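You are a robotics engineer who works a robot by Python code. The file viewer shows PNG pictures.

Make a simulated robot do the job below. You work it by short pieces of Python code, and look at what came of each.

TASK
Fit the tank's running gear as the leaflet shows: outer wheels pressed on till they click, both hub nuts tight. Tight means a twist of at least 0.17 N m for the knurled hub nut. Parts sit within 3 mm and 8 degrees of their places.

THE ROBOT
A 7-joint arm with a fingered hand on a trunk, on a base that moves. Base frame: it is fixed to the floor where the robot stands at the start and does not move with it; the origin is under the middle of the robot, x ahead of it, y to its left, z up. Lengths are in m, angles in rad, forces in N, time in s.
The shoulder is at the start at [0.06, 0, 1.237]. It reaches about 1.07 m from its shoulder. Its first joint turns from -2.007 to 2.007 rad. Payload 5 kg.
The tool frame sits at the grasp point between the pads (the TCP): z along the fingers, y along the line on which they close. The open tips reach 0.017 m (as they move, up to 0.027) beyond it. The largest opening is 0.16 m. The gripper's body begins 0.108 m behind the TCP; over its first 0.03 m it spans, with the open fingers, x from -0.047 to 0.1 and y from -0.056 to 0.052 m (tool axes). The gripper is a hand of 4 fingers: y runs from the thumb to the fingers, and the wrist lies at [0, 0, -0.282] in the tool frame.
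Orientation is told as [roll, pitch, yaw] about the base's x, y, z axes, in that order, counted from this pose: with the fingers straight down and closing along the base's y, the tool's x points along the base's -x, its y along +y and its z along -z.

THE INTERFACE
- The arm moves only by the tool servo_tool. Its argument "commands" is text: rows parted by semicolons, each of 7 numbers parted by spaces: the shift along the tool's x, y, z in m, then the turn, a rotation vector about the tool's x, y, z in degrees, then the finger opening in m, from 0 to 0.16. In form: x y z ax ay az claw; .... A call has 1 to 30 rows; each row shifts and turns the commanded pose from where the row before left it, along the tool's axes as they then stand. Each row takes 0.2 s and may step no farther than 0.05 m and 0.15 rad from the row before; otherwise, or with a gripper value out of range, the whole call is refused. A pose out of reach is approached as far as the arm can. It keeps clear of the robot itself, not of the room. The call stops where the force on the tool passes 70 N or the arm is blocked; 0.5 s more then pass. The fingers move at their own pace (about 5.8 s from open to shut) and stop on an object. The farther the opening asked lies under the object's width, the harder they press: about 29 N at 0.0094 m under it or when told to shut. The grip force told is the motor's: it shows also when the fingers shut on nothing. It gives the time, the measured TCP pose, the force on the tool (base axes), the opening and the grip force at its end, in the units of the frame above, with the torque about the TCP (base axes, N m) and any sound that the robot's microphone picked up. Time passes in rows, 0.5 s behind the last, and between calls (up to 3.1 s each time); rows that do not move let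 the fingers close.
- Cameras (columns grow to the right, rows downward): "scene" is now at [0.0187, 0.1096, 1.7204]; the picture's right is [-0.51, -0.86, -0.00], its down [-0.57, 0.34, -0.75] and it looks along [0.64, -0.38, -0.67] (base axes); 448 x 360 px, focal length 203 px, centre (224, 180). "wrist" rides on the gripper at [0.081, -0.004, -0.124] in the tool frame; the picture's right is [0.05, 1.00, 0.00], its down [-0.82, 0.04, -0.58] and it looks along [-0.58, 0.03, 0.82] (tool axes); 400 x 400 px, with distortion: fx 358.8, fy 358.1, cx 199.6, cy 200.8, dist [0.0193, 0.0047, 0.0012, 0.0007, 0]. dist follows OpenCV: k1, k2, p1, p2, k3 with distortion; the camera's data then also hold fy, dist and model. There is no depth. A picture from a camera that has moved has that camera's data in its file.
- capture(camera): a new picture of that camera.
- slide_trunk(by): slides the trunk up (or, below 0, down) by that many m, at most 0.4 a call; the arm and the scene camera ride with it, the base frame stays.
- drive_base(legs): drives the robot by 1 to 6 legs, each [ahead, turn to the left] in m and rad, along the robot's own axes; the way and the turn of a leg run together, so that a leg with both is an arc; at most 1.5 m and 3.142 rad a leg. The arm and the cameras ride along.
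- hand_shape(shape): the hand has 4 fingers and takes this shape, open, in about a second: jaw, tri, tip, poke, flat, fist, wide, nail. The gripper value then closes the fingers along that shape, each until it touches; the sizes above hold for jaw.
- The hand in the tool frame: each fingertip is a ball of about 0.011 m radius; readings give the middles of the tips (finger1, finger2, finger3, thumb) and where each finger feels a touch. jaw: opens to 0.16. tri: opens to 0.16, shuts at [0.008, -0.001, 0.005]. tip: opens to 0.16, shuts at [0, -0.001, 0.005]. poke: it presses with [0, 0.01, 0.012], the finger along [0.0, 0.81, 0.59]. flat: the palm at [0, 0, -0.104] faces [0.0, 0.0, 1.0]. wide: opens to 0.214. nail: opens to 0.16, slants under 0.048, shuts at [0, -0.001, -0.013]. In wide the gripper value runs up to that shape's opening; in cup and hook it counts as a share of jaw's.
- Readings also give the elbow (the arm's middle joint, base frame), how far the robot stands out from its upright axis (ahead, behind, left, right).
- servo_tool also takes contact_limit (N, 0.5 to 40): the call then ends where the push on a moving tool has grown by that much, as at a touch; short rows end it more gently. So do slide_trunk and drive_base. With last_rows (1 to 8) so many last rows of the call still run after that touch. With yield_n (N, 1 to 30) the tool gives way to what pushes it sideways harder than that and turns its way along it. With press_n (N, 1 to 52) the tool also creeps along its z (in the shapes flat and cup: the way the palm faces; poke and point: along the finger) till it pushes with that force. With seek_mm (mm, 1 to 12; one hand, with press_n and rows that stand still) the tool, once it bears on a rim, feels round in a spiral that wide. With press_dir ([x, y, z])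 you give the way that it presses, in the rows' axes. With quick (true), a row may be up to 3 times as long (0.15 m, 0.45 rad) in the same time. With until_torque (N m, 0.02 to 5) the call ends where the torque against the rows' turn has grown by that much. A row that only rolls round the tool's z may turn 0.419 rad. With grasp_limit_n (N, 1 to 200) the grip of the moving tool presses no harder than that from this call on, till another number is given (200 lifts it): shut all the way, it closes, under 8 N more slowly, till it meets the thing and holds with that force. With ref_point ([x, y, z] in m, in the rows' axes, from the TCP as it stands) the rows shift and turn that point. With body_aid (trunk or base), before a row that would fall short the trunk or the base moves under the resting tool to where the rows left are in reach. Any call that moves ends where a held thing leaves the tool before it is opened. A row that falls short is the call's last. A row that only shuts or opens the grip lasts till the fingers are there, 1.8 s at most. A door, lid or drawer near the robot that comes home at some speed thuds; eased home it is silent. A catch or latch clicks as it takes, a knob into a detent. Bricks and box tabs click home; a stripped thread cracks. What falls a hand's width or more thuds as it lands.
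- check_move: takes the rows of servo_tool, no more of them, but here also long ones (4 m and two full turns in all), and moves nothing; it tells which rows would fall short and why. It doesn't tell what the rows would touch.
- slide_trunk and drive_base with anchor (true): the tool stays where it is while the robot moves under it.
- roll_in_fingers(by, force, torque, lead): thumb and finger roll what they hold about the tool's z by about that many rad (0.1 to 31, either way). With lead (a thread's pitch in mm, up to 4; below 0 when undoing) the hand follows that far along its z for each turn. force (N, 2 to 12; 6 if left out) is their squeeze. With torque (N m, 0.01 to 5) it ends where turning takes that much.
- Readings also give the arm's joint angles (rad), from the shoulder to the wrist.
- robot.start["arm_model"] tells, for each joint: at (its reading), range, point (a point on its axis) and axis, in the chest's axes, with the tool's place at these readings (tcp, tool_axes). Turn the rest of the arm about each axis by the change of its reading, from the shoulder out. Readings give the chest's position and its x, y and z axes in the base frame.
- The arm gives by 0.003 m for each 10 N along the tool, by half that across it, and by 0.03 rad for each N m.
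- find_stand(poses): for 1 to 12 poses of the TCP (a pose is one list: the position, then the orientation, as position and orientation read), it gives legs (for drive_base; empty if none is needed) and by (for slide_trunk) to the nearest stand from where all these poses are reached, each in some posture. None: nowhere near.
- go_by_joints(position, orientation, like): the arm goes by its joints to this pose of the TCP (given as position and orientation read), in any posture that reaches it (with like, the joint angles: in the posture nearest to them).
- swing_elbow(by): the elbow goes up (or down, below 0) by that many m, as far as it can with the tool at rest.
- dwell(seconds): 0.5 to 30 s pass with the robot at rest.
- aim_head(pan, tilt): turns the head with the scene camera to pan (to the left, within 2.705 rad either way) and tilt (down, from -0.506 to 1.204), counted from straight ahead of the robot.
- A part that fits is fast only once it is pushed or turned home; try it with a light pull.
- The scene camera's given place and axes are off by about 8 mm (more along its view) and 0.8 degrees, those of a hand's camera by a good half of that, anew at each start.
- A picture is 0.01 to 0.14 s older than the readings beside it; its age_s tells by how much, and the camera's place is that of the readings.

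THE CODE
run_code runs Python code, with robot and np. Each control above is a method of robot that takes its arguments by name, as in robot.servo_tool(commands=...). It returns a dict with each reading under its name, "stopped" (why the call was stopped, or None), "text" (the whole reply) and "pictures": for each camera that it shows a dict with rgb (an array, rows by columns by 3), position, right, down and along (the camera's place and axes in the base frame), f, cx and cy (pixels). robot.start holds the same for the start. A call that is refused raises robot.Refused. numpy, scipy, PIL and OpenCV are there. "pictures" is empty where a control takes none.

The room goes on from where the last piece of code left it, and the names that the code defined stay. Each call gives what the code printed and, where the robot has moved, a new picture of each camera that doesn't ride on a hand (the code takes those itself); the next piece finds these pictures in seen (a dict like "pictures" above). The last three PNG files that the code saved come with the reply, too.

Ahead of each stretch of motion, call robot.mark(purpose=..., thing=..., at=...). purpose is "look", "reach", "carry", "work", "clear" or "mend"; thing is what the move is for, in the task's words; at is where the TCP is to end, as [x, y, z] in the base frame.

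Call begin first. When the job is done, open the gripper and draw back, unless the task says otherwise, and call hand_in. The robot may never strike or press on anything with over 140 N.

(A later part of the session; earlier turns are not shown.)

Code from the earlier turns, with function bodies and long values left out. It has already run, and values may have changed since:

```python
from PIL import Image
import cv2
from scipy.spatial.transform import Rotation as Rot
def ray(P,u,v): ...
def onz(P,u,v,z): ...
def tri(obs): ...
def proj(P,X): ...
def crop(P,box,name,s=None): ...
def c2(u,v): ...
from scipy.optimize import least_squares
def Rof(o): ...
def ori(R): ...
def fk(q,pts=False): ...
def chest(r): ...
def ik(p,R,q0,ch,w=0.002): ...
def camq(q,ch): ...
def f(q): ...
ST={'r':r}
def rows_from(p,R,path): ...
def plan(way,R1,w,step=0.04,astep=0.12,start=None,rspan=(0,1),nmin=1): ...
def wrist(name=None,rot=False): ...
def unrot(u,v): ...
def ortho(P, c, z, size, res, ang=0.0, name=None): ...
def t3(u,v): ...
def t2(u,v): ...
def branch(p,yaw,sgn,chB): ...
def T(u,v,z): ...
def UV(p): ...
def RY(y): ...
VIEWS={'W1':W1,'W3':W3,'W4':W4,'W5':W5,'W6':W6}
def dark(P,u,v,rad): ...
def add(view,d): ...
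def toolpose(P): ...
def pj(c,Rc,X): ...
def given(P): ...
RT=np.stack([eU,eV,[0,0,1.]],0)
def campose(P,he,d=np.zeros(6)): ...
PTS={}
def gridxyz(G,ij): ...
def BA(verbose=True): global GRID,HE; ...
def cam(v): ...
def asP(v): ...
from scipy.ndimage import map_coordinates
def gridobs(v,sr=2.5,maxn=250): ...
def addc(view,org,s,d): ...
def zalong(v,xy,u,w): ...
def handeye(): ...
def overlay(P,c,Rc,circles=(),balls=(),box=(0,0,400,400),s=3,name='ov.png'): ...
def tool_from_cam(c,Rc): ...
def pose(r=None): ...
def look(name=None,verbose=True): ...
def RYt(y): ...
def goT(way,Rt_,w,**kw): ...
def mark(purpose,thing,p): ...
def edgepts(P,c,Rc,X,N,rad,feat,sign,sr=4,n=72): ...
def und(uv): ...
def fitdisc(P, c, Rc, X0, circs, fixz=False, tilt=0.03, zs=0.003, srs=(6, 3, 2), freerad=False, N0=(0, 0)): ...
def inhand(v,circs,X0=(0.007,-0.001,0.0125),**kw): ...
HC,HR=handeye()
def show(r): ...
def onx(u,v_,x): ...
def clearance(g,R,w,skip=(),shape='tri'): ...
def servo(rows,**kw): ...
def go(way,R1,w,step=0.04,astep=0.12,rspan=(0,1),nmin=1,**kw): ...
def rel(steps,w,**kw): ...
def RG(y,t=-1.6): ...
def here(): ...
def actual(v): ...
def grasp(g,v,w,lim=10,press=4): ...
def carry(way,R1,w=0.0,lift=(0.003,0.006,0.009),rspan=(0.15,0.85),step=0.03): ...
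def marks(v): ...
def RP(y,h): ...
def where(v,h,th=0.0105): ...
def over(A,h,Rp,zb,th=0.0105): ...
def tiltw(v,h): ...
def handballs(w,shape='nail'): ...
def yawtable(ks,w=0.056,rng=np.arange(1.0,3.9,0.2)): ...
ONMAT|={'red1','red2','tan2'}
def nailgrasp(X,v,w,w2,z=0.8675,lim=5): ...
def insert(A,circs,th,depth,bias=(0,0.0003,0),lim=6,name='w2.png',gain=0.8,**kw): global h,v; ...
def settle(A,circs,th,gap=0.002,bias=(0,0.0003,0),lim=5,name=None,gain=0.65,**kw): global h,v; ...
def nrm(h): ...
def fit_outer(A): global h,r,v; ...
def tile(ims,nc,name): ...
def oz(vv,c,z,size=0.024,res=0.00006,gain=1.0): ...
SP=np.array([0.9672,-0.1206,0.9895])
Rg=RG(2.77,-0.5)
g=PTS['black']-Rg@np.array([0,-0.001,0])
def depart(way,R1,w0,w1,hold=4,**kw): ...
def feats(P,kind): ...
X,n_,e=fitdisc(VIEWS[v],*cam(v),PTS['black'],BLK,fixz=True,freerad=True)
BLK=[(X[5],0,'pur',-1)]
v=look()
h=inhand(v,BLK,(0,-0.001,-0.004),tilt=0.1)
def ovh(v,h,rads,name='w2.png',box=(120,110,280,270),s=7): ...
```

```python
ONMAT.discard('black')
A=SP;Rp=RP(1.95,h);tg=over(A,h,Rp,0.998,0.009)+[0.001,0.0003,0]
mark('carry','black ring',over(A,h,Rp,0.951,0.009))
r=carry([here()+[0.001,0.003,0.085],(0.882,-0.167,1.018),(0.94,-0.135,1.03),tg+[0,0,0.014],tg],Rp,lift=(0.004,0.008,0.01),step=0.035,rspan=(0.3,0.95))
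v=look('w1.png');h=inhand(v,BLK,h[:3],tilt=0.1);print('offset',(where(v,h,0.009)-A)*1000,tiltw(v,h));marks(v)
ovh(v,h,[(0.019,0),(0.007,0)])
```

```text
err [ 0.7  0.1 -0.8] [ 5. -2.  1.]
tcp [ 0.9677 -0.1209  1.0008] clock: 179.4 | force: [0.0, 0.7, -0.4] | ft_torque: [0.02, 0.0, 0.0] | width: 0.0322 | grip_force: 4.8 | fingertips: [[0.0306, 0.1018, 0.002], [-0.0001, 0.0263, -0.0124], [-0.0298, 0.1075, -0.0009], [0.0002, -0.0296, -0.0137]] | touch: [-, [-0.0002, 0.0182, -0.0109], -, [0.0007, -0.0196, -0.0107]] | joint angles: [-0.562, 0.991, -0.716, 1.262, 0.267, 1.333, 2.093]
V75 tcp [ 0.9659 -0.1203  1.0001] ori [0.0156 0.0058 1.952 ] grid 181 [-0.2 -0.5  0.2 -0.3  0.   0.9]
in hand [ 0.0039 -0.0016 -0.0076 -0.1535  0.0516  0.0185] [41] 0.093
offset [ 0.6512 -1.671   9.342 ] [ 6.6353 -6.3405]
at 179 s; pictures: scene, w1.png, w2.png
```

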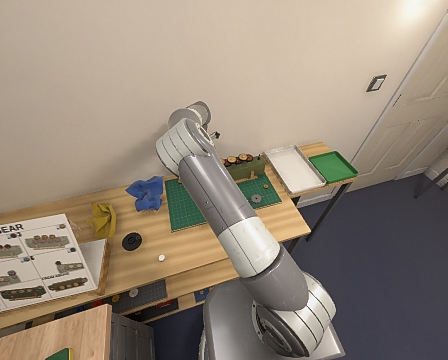

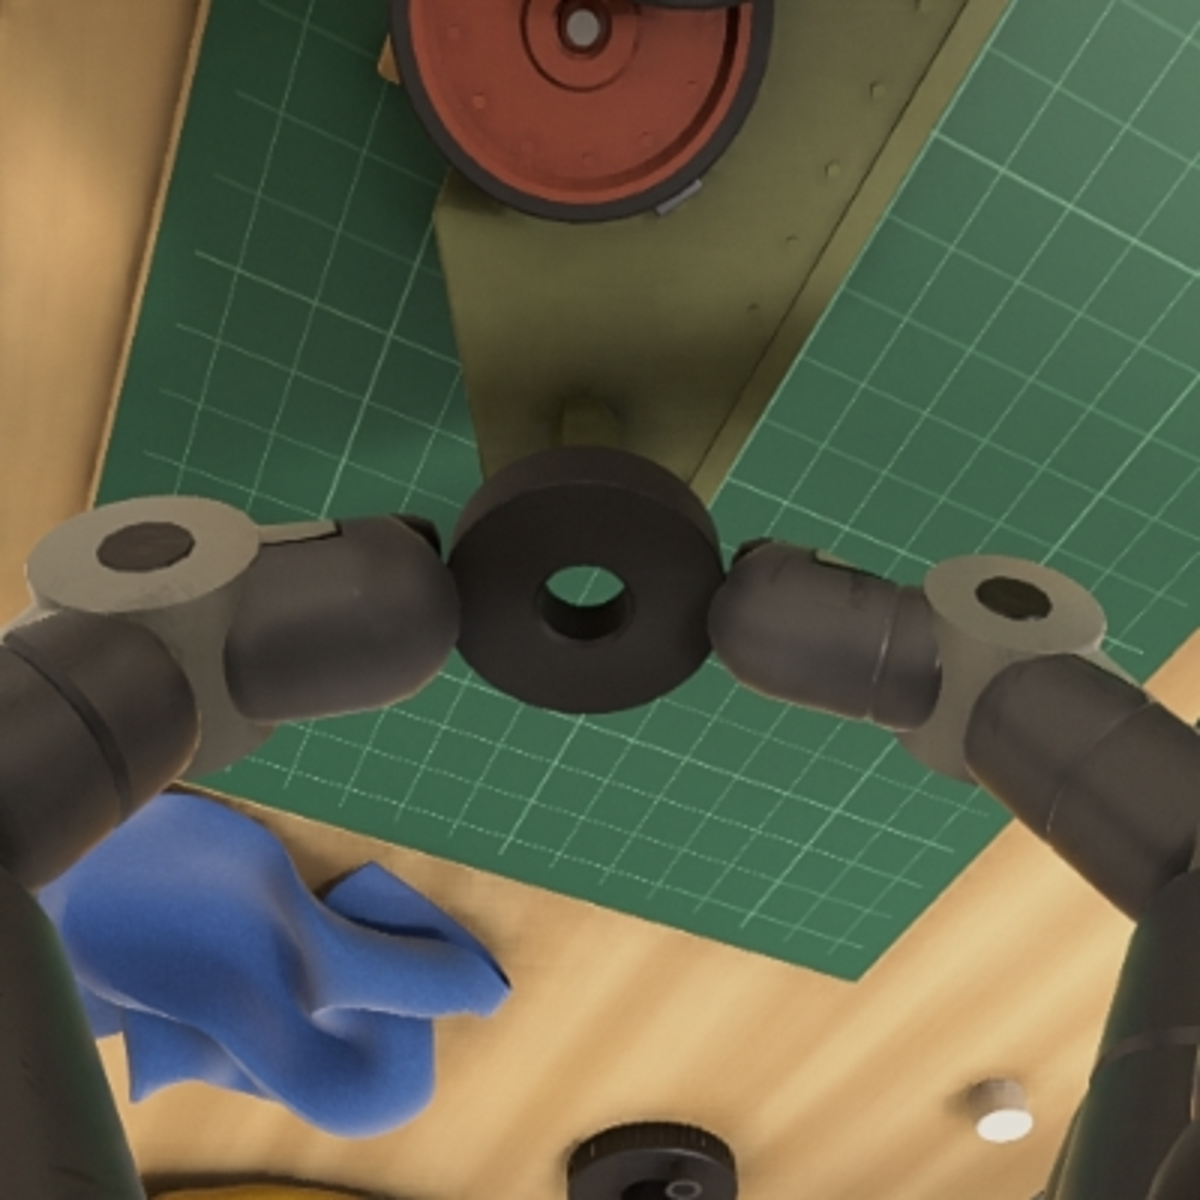

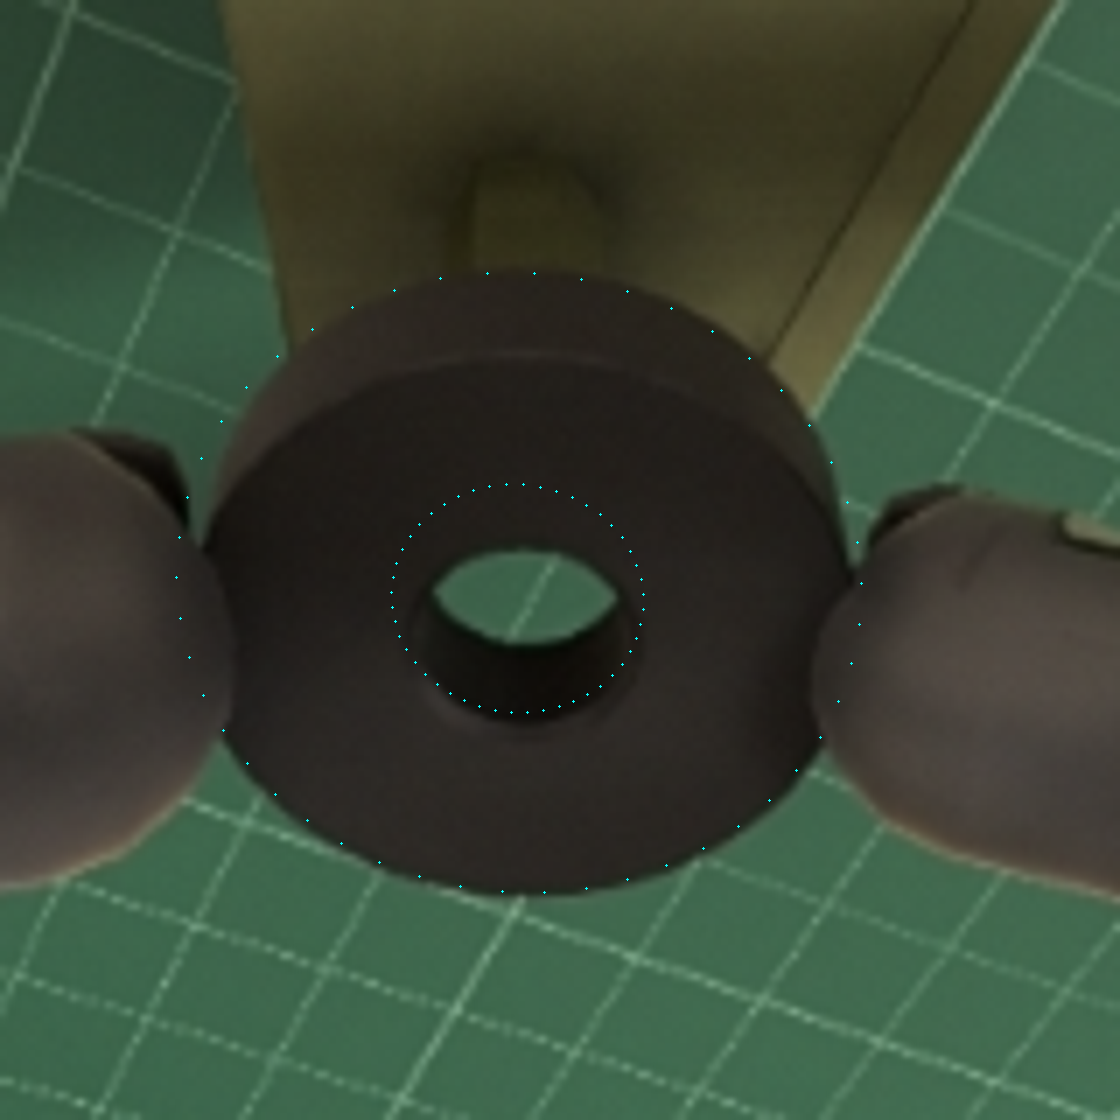

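```python
h=np.array([-0.0007,-0.001,-0.0055,-0.005,-0.018,0.019])
def down_to(A,zb,th,gain=0.7,step=0.004,lim=5,name='w2.png',w=0.0):
    global v
    o=np.array([A[0],A[1],zb])-where(v,h,th);n=max(1,int(round(abs(o[2])/step)))
    r=rel([(o[0]*gain,o[1]*gain,o[2]/n*0.3),(0,0,o[2]/n*0.7)]+[(0,0,o[2]/n)]*(n-1),w,contact_limit=lim)
    v=look(name);print('offset',(where(v,h,th)-A)*1000,'bottom',where(v,h,th)[2],tiltw(v,h));return r
print((where(v,h,0.009)-A)*1000,onz(asP(v),*t3(582,27),0.9657))
r=down_to(A,0.980,0.009,step=0.006,name=None);ovh(v,h,[(0.019,0),(0.007,0)],'w1.png')
if not r['stopped'] and np.linalg.norm((where(v,h,0.009)-A)[:2])<0.0015:
    r=down_to(A,0.953,0.009,step=0.003)
```

```text
[-0.5346  1.3549  7.1049] [ 0.9932 -0.1776  0.9657]
   err [-2.1 -0.2 -4. ] [ 4. -2.  2.]
tcp [ 0.9653 -0.1222  0.9809] clock: 180.8 | force: [0.6, 0.1, 0.0] | ft_torque: [0.02, -0.01, -0.02] | width: 0.0322 | grip_force: 4.7 | fingertips: [[0.0306, 0.1018, 0.002], [-0.0001, 0.0263, -0.0124], [-0.0298, 0.1075, -0.0009], [0.0002, -0.0296, -0.0137]] | touch: [-, [0.0002, 0.018, -0.011], -, [0.0012, -0.0188, -0.0116]] | joint angles: [-0.557, 1.012, -0.707, 1.265, 0.288, 1.302, 2.096]
V76 tcp [ 0.9658 -0.1212  0.9829] ori [0.0157 0.0053 1.9522] grid 177 [-1.2  0.2  0.2 -0.6 -0.7  2.2]
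offset [ -0.6925   0.4598 -10.0793] bottom 0.9794206616472168 [-0.1273 -0.034 ]
   err [ 0.3  1.8 -1.5] [ 4. -1.  2.]
tcp [ 0.968  -0.1206  0.9563] clock: 183.3 | force: [-0.7, 0.2, -0.4] | ft_torque: [0.04, 0.01, 0.0] | width: 0.0322 | grip_force: 4.9 | fingertips: [[0.0306, 0.1018, 0.002], [-0.0001, 0.0263, -0.0124], [-0.0298, 0.1075, -0.0009], [-0.0003, -0.0293, -0.0136]] | touch: [-, [-0.0014, 0.0181, -0.011], -, [0.0014, -0.0194, -0.0119]] | joint angles: [-0.55, 1.049, -0.691, 1.267, 0.321, 1.257, 2.101]
V77 tcp [ 0.9663 -0.1216  0.9573] ori [0.0144 0.0067 1.9527] grid 175 [ 0.1  0.2 -0.6  0.1 -1.1  0.2]
offset [ -0.1564   0.1263 -35.7593] bottom 0.9537407472559973 [-0.2293  0.0152]
at 183 s; pictures: scene, w1.png, w2.png
```

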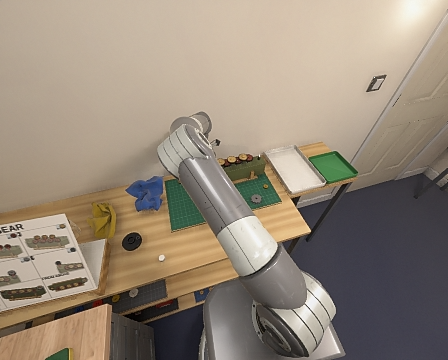

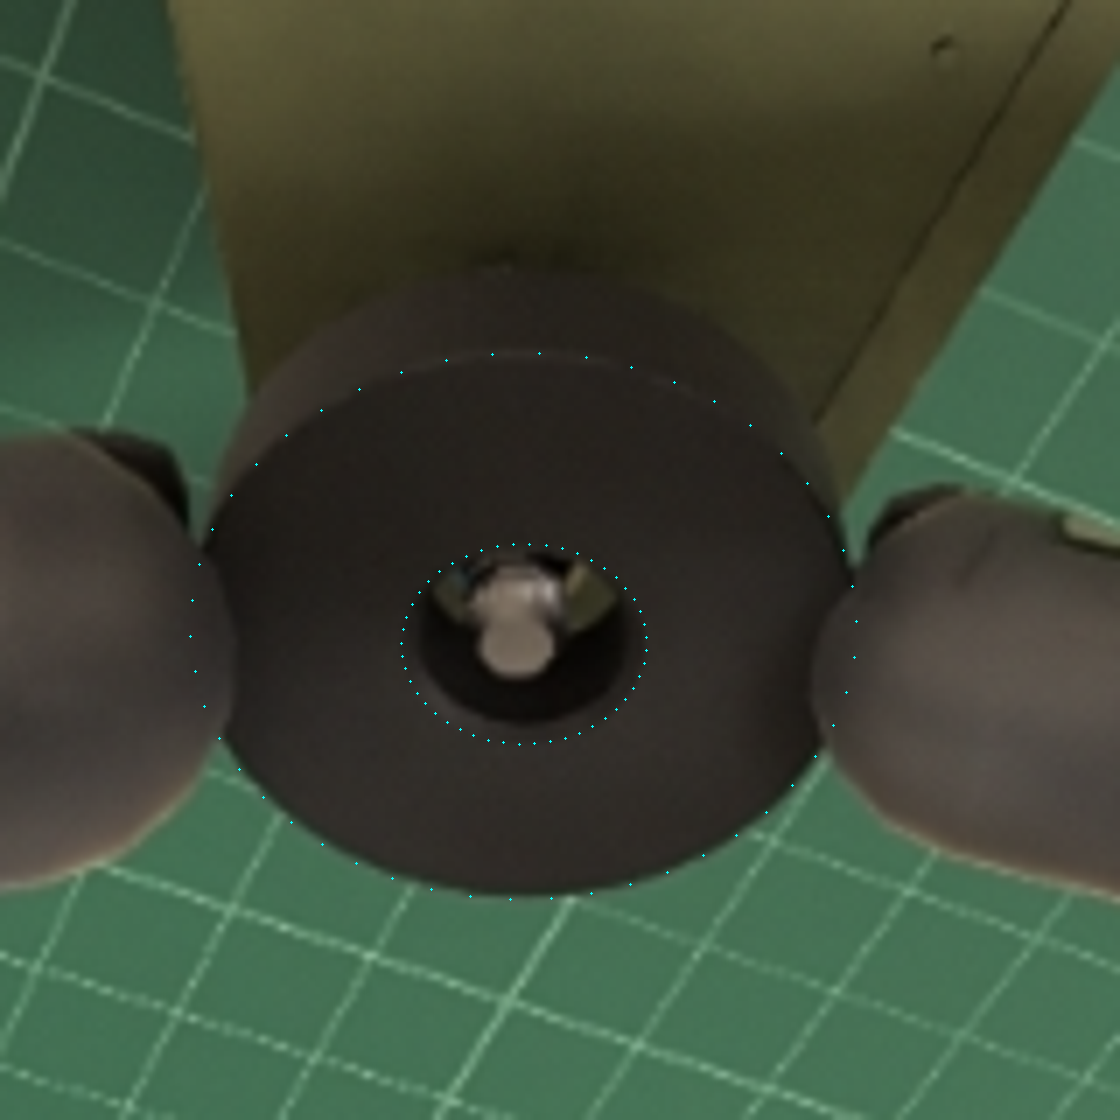

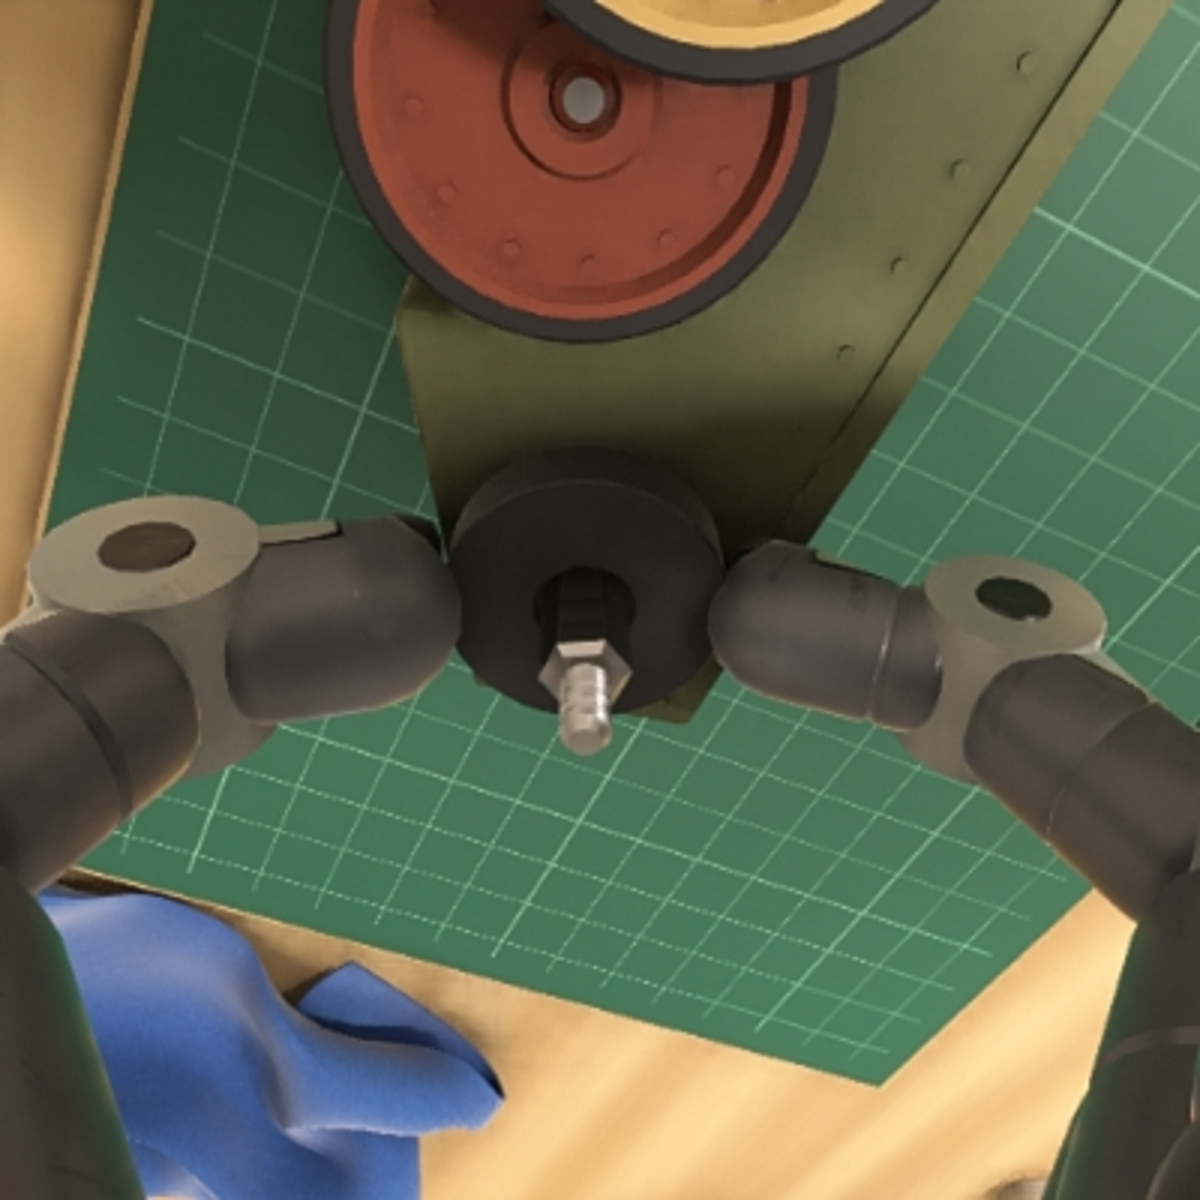

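```python
vHex3=v
mark('clear','black ring',here()+[0,0,0.04])
r=rel([(0,0,-0.001),(0,0,0)],[0.0,0.046])
v=look();vHex4=v
tile([oz(vv,SP[:2],z,gain=1.4) for z in (0.978,0.9895) for vv in ('W4','V46',vHex3,vHex4)],4,'o1.png')
overlay(VIEWS[v],*cam(v),circles=[(np.r_[SP[:2],0.960],0.019),(np.r_[SP[:2],0.951],0.019)],box=(120,110,280,270),s=7,name='ov.png')
PTS['sprk']=np.array([0.7916,-0.3328,0.8738])
Rg=RG(2.1,0);g=PTS['sprk']-Rg@np.array([0,-0.001,0]);g[2]=0.874;print(clearance(g-[0,0,.01],Rg,0.064,['sprk']))
mark('reach','sprocket',g)
r=depart([here()+[0,0,0.04],(0.945,-0.145,1.02),(0.84,-0.275,0.985),g+[0,0,0.05],g+[0.0005,0.0005,0.024]],Rg,0.05,0.064,hold=1,step=0.035)
v=look()
tile([oz(v,PTS['sprk'][:2],0.8738,0.07,0.0001),oz(v,PTS['sprk'][:2],0.8738,0.021,0.00003)],2,'o2.png')
```

```text
err [ 0.2  0.6 -1. ] [ 3. -1.  1.]
tcp [ 0.968  -0.1215  0.9556] clock: 185.0 | force: [-0.5, 0.9, -0.3] | ft_torque: [0.01, 0.03, -0.04] | width: 0.0472 | grip_force: 0.1 | fingertips: [[0.0304, 0.1241, -0.0138], [-0.0005, 0.0337, -0.0113], [-0.0307, 0.1223, -0.0121], [0.0003, -0.0358, -0.0139]] | joint angles: [-0.548, 1.051, -0.691, 1.265, 0.323, 1.257, 2.103]
V78 tcp [ 0.9666 -0.1212  0.9558] ori [0.0151 0.0065 1.9526] grid 180 [-0.4 -0.  -0.  -0.5 -1.2  1.2]
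(np.float64(0.0601), 'box1_5')
   err [-0.   2.1 -1. ] [3. 6. 3.]
tcp [ 0.7912 -0.3307  0.897 ] clock: 188.3 | force: [-0.7, -0.2, -0.3] | ft_torque: [-0.02, 0.0, -0.01] | width: 0.0633 | grip_force: 0.0 | fingertips: [[0.0296, 0.1246, -0.0153], [-0.0007, 0.0431, -0.0002], [-0.0302, 0.1246, -0.0152], [-0.0007, -0.0438, -0.0017]] | joint angles: [-0.234, 0.84, -0.586, 1.868, 0.529, 0.777, 1.511]
V79 tcp [ 0.7902 -0.3312  0.8973] ori [ 0.0044 -0.0048  2.1029] grid 82 [ 0.4 -0.6  0.5  0.6  0.5 -1.4]
at 188 s; pictures: scene, o1.png, ov.png, o2.png
```

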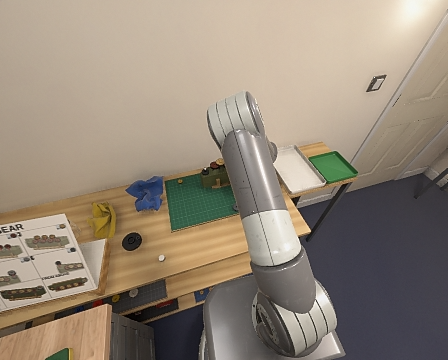

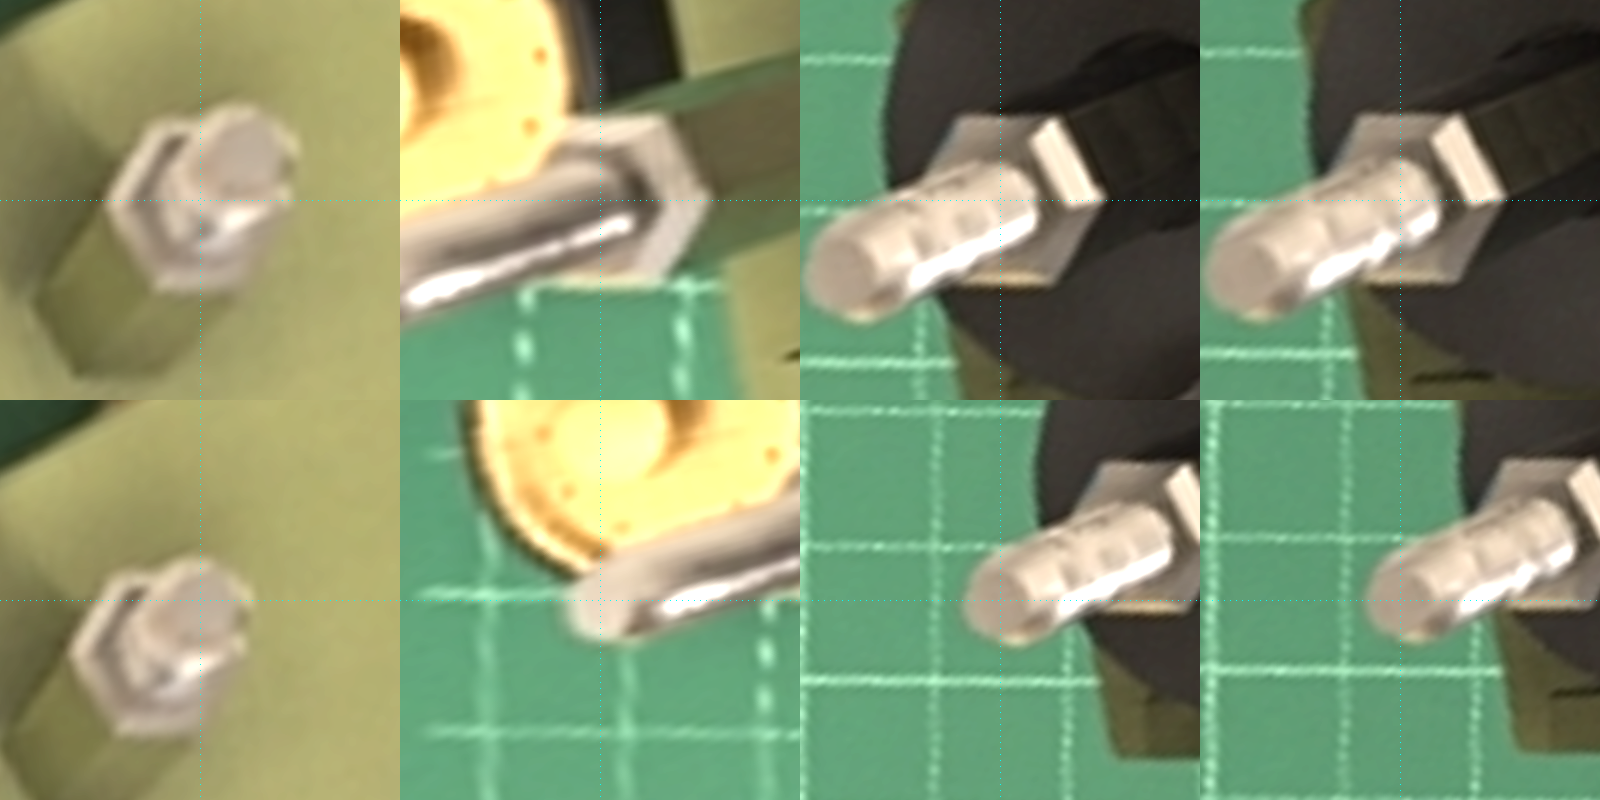

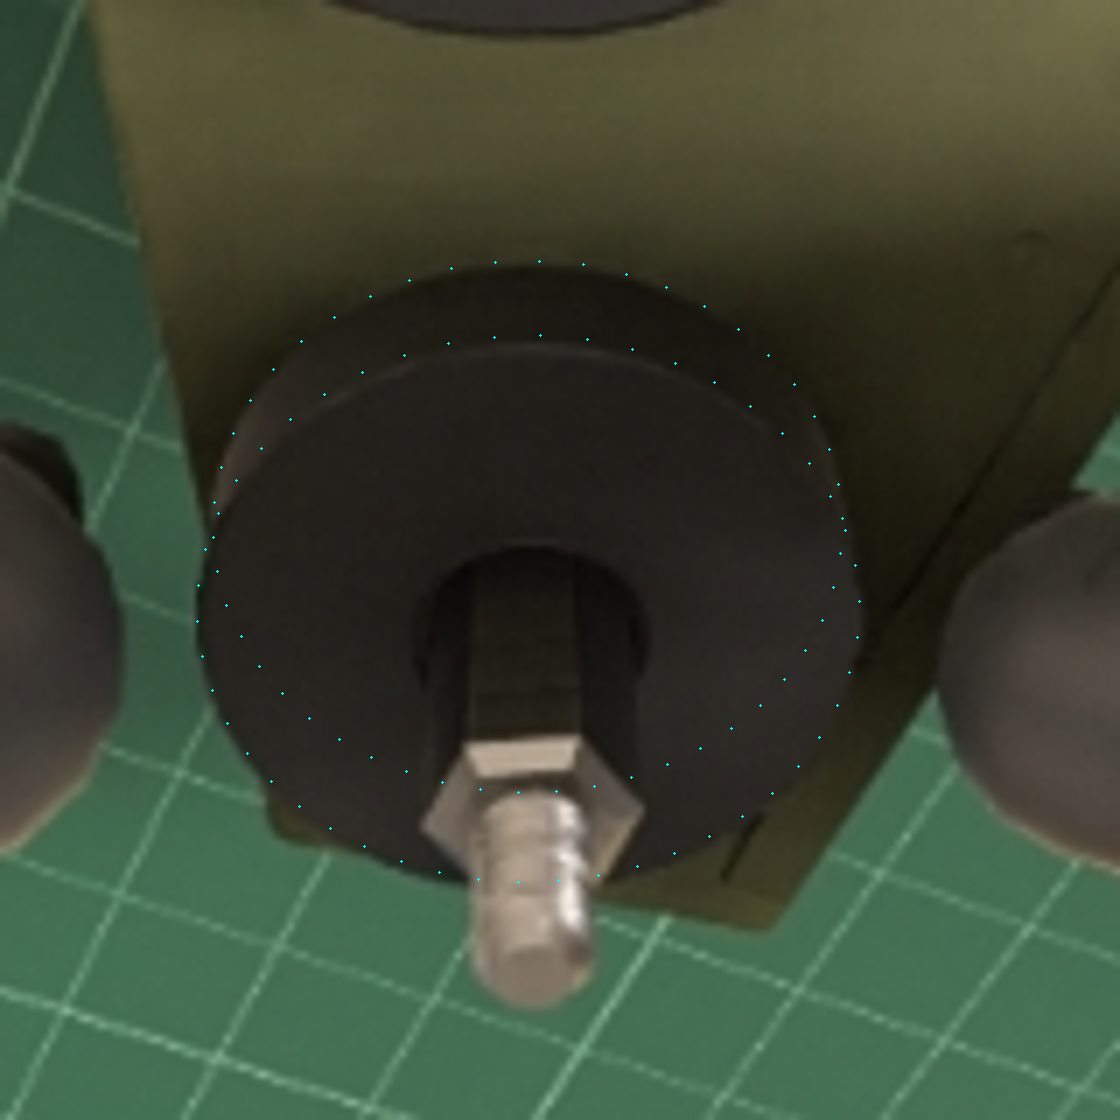

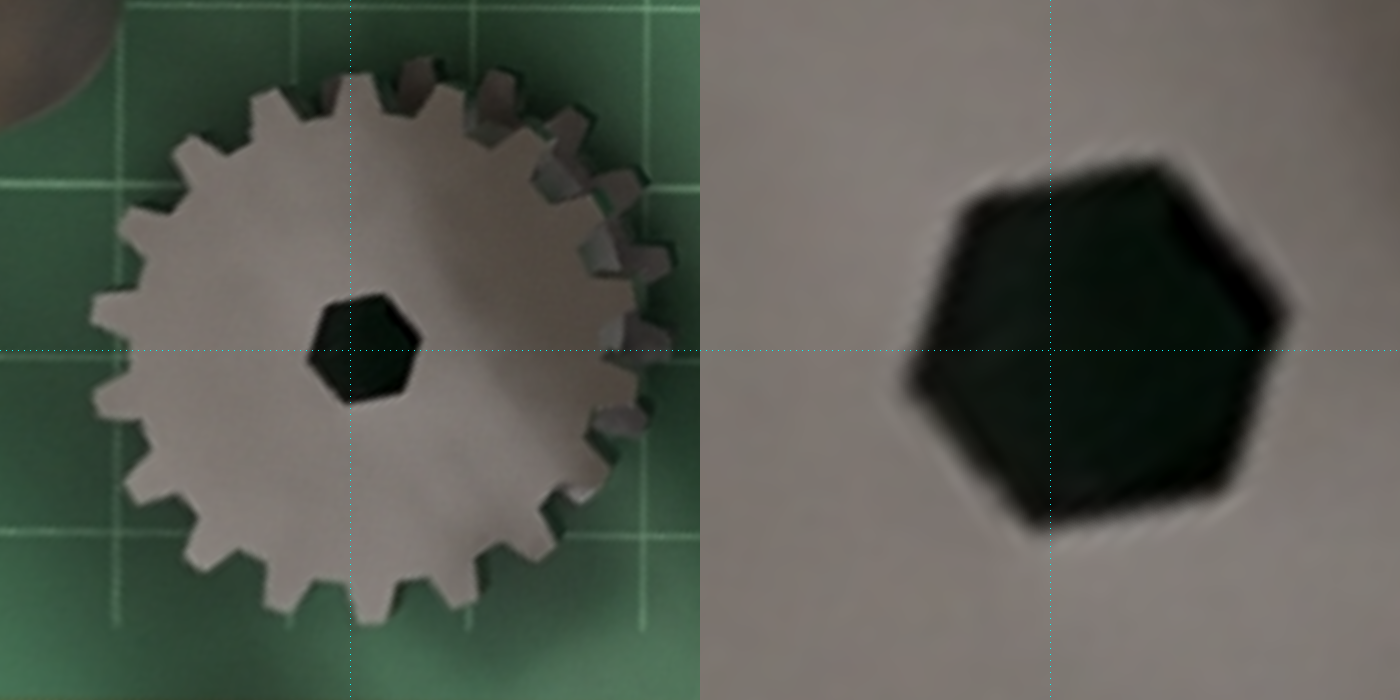

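```python
PTS['sprk']=np.array([0.7917,-0.3343,0.8738]);SP=np.array([0.9672,-0.1206,0.9895])
def gearpts(phase,pr=(0.0276,0.0236,0.055,0.105)):
    Ro,Ri,a1,a2=pr;P=[]
    for k in range(18):
        t=phase+k*np.pi/9
        P+=[(Ri,t-a2),(Ro,t-a1),(Ro,t+a1),(Ri,t+a2)]
    P=np.array([(r_*np.cos(t),r_*np.sin(t),0) for r_,t in P]);Q=np.roll(P,-1,0)
    Hx=np.array([(0.006*np.cos(phase+k*np.pi/3),0.006*np.sin(phase+k*np.pi/3),0) for k in range(6)])[::-1]
    P=np.r_[P,Hx];Q=np.r_[Q,np.roll(Hx,-1,0)]
    return np.concatenate([P+(Q-P)*t for t in(.3,.7)]),np.concatenate([Q-P]*2)
def fitgear(P,c,Rc,x0,name=None,fixed=False):
    x=np.array(x0,float);im=P['rgb'].astype(float)
    def model(x):
        p,d=gearpts(x[5]);N=np.array([x[3],x[4],1.]);N/=np.linalg.norm(N);Q=Rot.from_rotvec(np.cross([0,0,1.],N)).as_matrix()
        a=pj(c,Rc,x[:3]+p@Q.T);b=pj(c,Rc,x[:3]+(p+0.1*d)@Q.T)-a;nn=np.stack([b[:,1],-b[:,0]],1);return a,nn/np.linalg.norm(nn,axis=1)[:,None]
    for sr in(4,3,2,2):
        a,nn=model(x);ss=np.arange(-sr-1,sr+1.01,.25);Q=a[:,None]+ss[None,:,None]*nn[:,None]
        pr=np.stack([map_coordinates(im[...,k],[Q[...,1],Q[...,0]],order=1) for k in range(3)],-1);d=np.linalg.norm(pr[:,8:]-pr[:,:-8],axis=-1);m=d.argmax(1)
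        ok=(d.max(1)>25)&(m>0)&(m<d.shape[1]-1);t=a+ss[4:-4][m][:,None]*nn
        f=lambda y:np.r_[((model(y)[0]-t)*nn).sum(1)[ok]/0.4,(y[2]-x0[2])/(1e-6 if fixed else 0.005),y[3:5]/(1e-5 if fixed else 0.2)]
        s=least_squares(f,x,loss='cauchy',x_scale=[.001]*3+[.02]*3);x=s.x
    print('gear',x,'deg',round(np.degrees(x[5]),1),ok.sum(),round(np.median(np.abs(s.fun))*.4,2))
    if name:
        box=(110,100,290,280);sc=6;I=np.array(Image.fromarray(P['rgb']).crop(box).resize((180*sc,180*sc),Image.BICUBIC))
        for u_,v_ in (model(x)[0]-box[:2]+.5)*sc-.5:cv2.circle(I,(int(round(u_)),int(round(v_))),2,(0,255,255),-1)
        Image.fromarray(I).save(name)
    return x
X=fitgear(VIEWS[v],*cam(v),np.r_[PTS['sprk'],0,0,np.radians(-78.3)])
a,Ra=actual(v);g=PTS['sprk']-Ra@np.array([0.0003,-0.001,0]);g[2]=0.870;o=g-a;o[:2]*=0.8
dR=RG(2.124,0)@Ra.T
r=goT([here()+[o[0],o[1],o[2]*0.4],here()+o],dR@RT@ST['cmd'][1],0.0595,step=0.007,contact_limit=4)
if r['position'][2]<0.874:
    r=servo(['0 0 0.001 0 0 0 0.055']*2+['0 0 0 0 0 0 0.055']*2,press_n=3);show(r)
    r=servo(['0 0 0 0 0 0 0']*2,grasp_limit_n=6,press_n=3);show(r)
v=look('w1.png');a,Ra=actual(v);d=Ra.T@np.array([np.cos(X[5]),np.sin(X[5]),0])
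h=fitgear(VIEWS[v],HC,HR,np.r_[Ra.T@(PTS['sprk']-a),0,0,np.arctan2(d[1],d[0])],'w2.png')
```

```text
gear [ 0.7917 -0.3341  0.8737  0.0004  0.0013 -1.3688] deg -78.4 145 0.23
   err [0.8 0.4 0.7] [ 2.  3. -1.]
tcp [ 0.7925 -0.3348  0.8713] clock: 189.9 | force: [-0.1, 0.0, -0.3] | ft_torque: [0.0, -0.01, -0.01] | width: 0.0596 | grip_force: 0.0 | fingertips: [[0.0295, 0.1239, -0.0152], [0.0005, 0.0397, -0.0033], [-0.0302, 0.1246, -0.0152], [0.0003, -0.0433, -0.0051]] | joint angles: [-0.197, 0.887, -0.546, 1.854, 0.579, 0.721, 1.478]
   err [1.4 1.1 0. ] [ 2.  1. -0.]
tcp [ 0.7932 -0.334   0.866 ] clock: 191.2 | force: [0.1, -0.6, 0.2] | mean force: [0.95, 0.16, 1.56] | ft_torque: [-0.01, 0.0, 0.0] | width: 0.0548 | grip_force: 0.0 | fingertips: [[0.0295, 0.1219, -0.0136], [0.0004, 0.0378, -0.0075], [-0.0299, 0.1199, -0.0107], [-0.0001, -0.0397, -0.0087]] | joint angles: [-0.192, 0.895, -0.539, 1.852, 0.588, 0.712, 1.475]
   err [1.1 1.1 0. ] [-4.  7. -3.]
tcp [ 0.7931 -0.3338  0.8626] clock: 193.4 | force: [0.8, -0.1, 2.7] | mean force: [-0.22, 0.19, 3.2] | ft_torque: [-0.06, 0.12, -0.02] | width: 0.0477 | grip_force: 6.7 | fingertips: [[0.0298, 0.0966, 0.0044], [0.0, 0.0327, -0.0123], [-0.0298, 0.1018, 0.0018], [0.0, -0.0381, -0.0121]] | touch: [[0.0299, 0.0971, 0.0132], [0.0011, 0.0254, -0.0116], -, [-0.0008, -0.0274, -0.0119]] | joint angles: [-0.194, 0.904, -0.539, 1.848, 0.592, 0.709, 1.48]
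V80 tcp [ 0.7918 -0.3347  0.8631] ori [0.0032 0.0036 2.119 ] grid 60 [-0.1  0.  -0.1  0.6  0.7  0.7]
gear [-0.0006 -0.0014 -0.0107 -0.0021 -0.0031  0.3237] deg 18.5 140 0.23
at 193 s; pictures: scene, w1.png, w2.png
```

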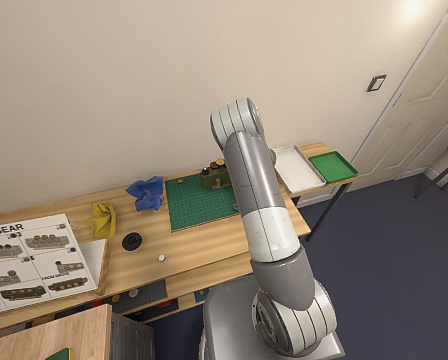

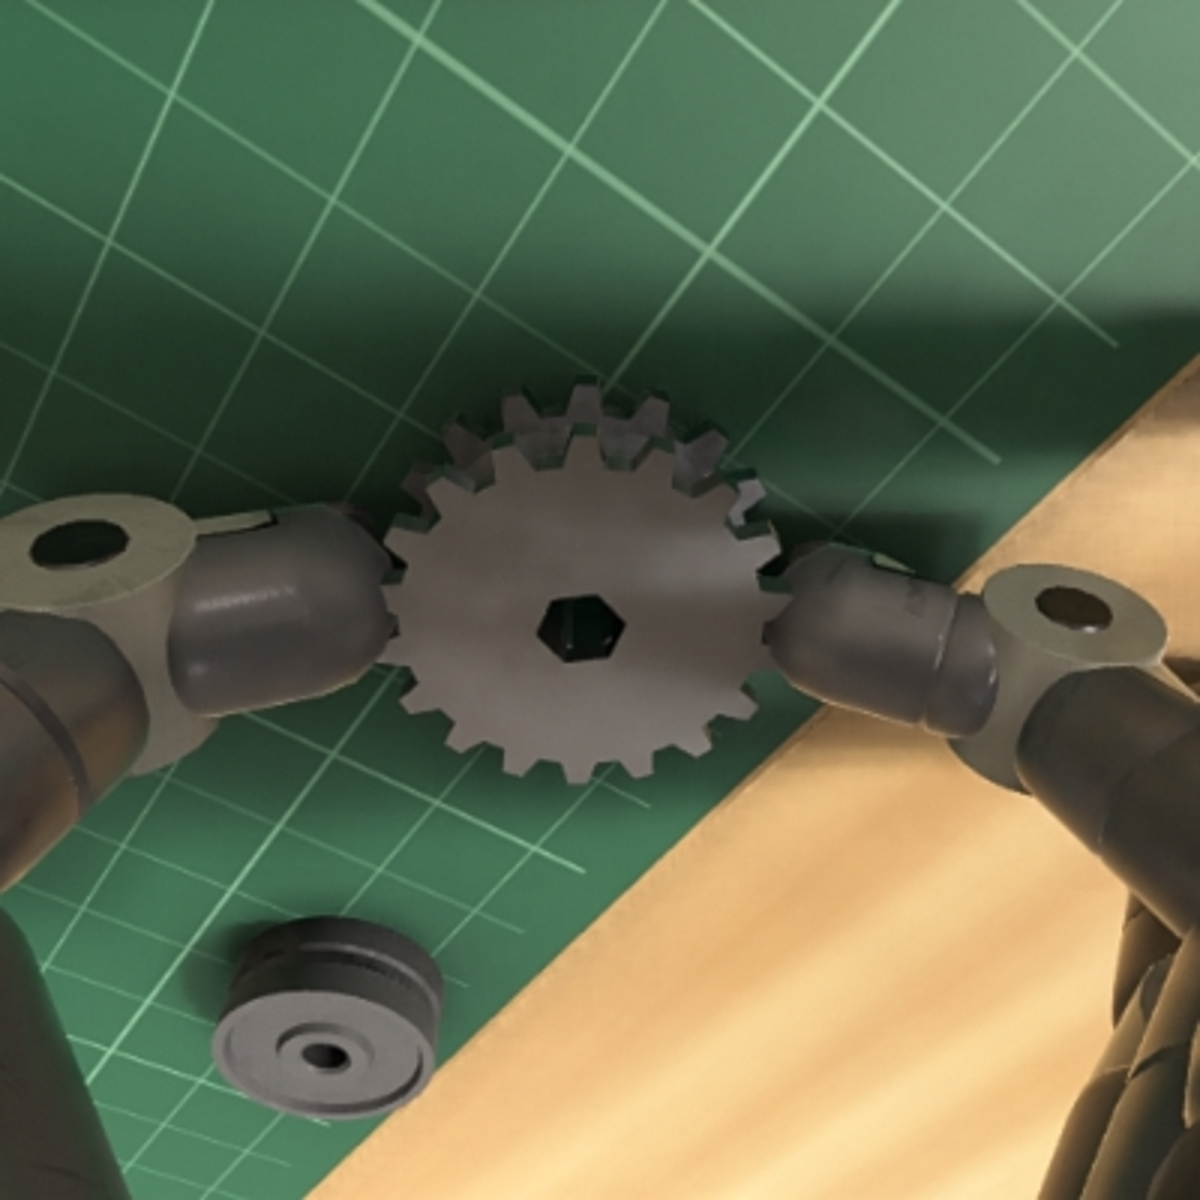

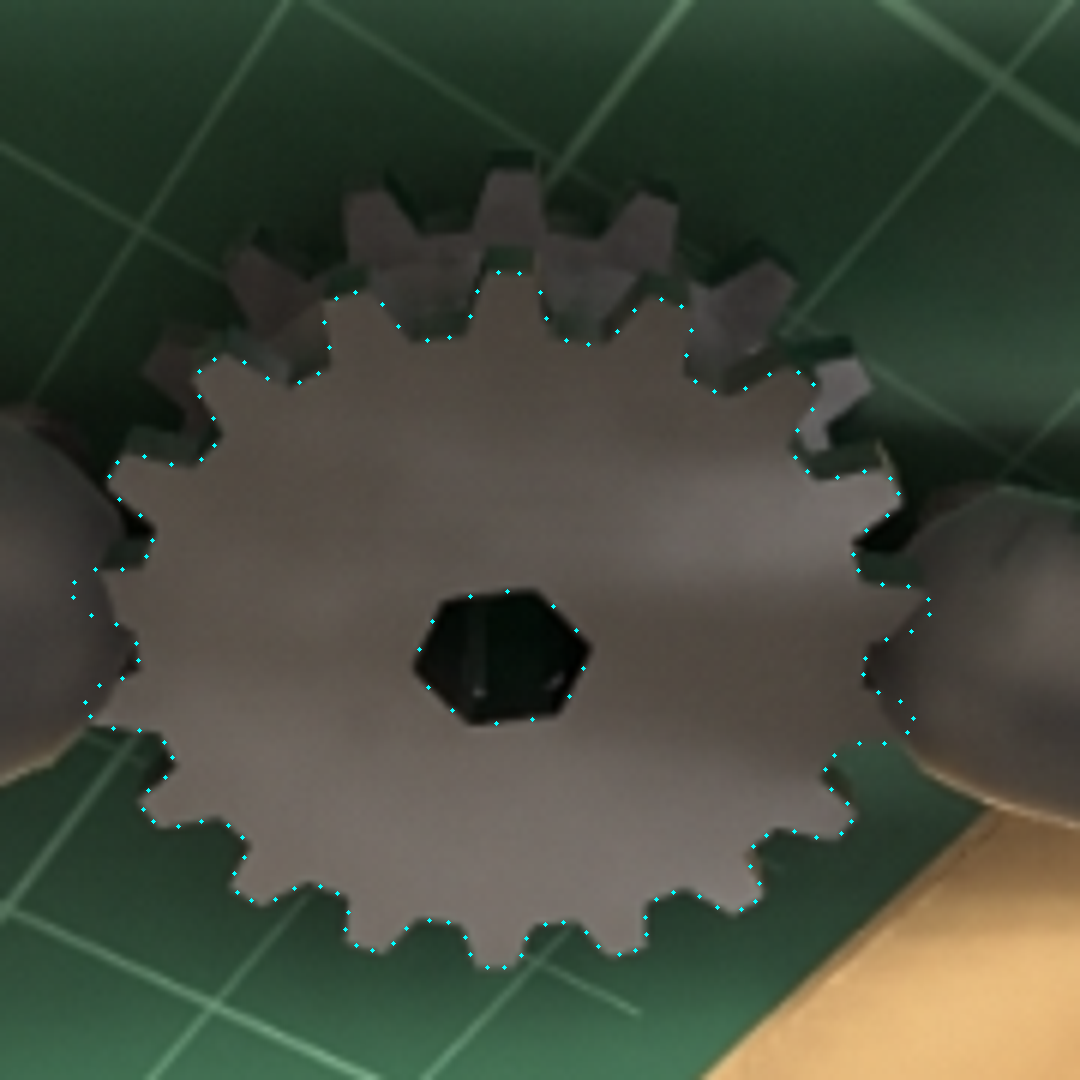

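```python
ONMAT.discard('sprk');TS=0.018
def hexang(v,h):
    d=actual(v)[1]@np.array([np.cos(h[5]),np.sin(h[5]),0]);return np.degrees(np.arctan2(d[1],d[0]))+90
A=SP;Rp=RP(np.pi/2+h[5]-0.004,h);tg=over(A,h,Rp,0.998,TS)+[0.001,0.0,0]
mark('carry','sprocket',over(A,h,Rp,0.960,TS))
r=carry([here()+[0.015,0.02,0.08],(0.86,-0.25,1.018),(0.935,-0.158,1.032),tg+[0,0,0.014],tg],Rp,lift=(0.004,0.008,0.01),step=0.035,rspan=(0.2,0.9))
v=look('w1.png');h=fitgear(VIEWS[v],HC,HR,h);print('offset',(where(v,h,TS)-A)*1000,tiltw(v,h),hexang(v,h))
if not r['stopped'] and np.linalg.norm((where(v,h,TS)-A)[:2])<0.0025:
    r=down_to(A,0.9812,TS,step=0.006);h=fitgear(VIEWS[v],HC,HR,h);print('offset',(where(v,h,TS)-A)*1000,tiltw(v,h),hexang(v,h))
```

```text
err [ 0.2  0.4 -2. ] [-7. -1.  4.]
tcp [ 0.9672 -0.1212  1.0033] clock: 197.3 | force: [0.2, -0.6, -0.7] | ft_torque: [0.0, -0.01, 0.0] | width: 0.0477 | grip_force: 5.8 | fingertips: [[0.0303, 0.0952, 0.0047], [0.0005, 0.0344, -0.0123], [-0.0301, 0.1006, 0.0033], [0.0, -0.0381, -0.0121]] | touch: [-, [0.0011, 0.0246, -0.0126], -, [-0.0008, -0.027, -0.0122]] | joint angles: [-0.579, 0.983, -0.74, 1.281, 0.291, 1.325, 2.136]
V81 tcp [ 0.9652 -0.1202  1.0046] ori [0.0031 0.0083 1.8937] grid 163 [-1.1 -0.9 -1.1 -1.9  0.   2.5]
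gear [-0.0007 -0.001  -0.0095  0.0059 -0.028   0.3228] deg 18.5 110 0.23
offset [-0.7241  1.2949  6.5607] [-1.6143  0.3185] 0.0032064000859293174
   err [-0.5  2.2 -1.4] [-6. -1.  3.]
tcp [ 0.967  -0.1203  0.9887] clock: 198.4 | force: [-1.1, 0.0, -1.5] | ft_torque: [-0.01, -0.03, -0.01] | width: 0.0477 | grip_force: 6.2 | fingertips: [[0.0303, 0.0952, 0.0047], [0.0005, 0.0344, -0.0123], [-0.0301, 0.1006, 0.0033], [0.0, -0.0381, -0.0121]] | touch: [-, [0.0009, 0.0247, -0.0123], -, [-0.0014, -0.0265, -0.0118]] | joint angles: [-0.572, 1.004, -0.731, 1.283, 0.312, 1.297, 2.138]
V82 tcp [ 0.9655 -0.1215  0.9887] ori [0.0035 0.0082 1.8939] grid 164 [-0.2 -0.1  0.   0.4 -0.2  1.4]
offset [-0.4403  0.0478 -9.3385] bottom 0.9801614944295913 [-1.5884  0.3209]
gear [-0.0006 -0.001  -0.0095  0.0038 -0.0274  0.3216] deg 18.4 110 0.23
offset [-0.4773  0.0439 -9.3148] [-1.5172  0.2196] 0.0821814792930553
at 198 s; pictures: scene, w1.png, w2.png
```

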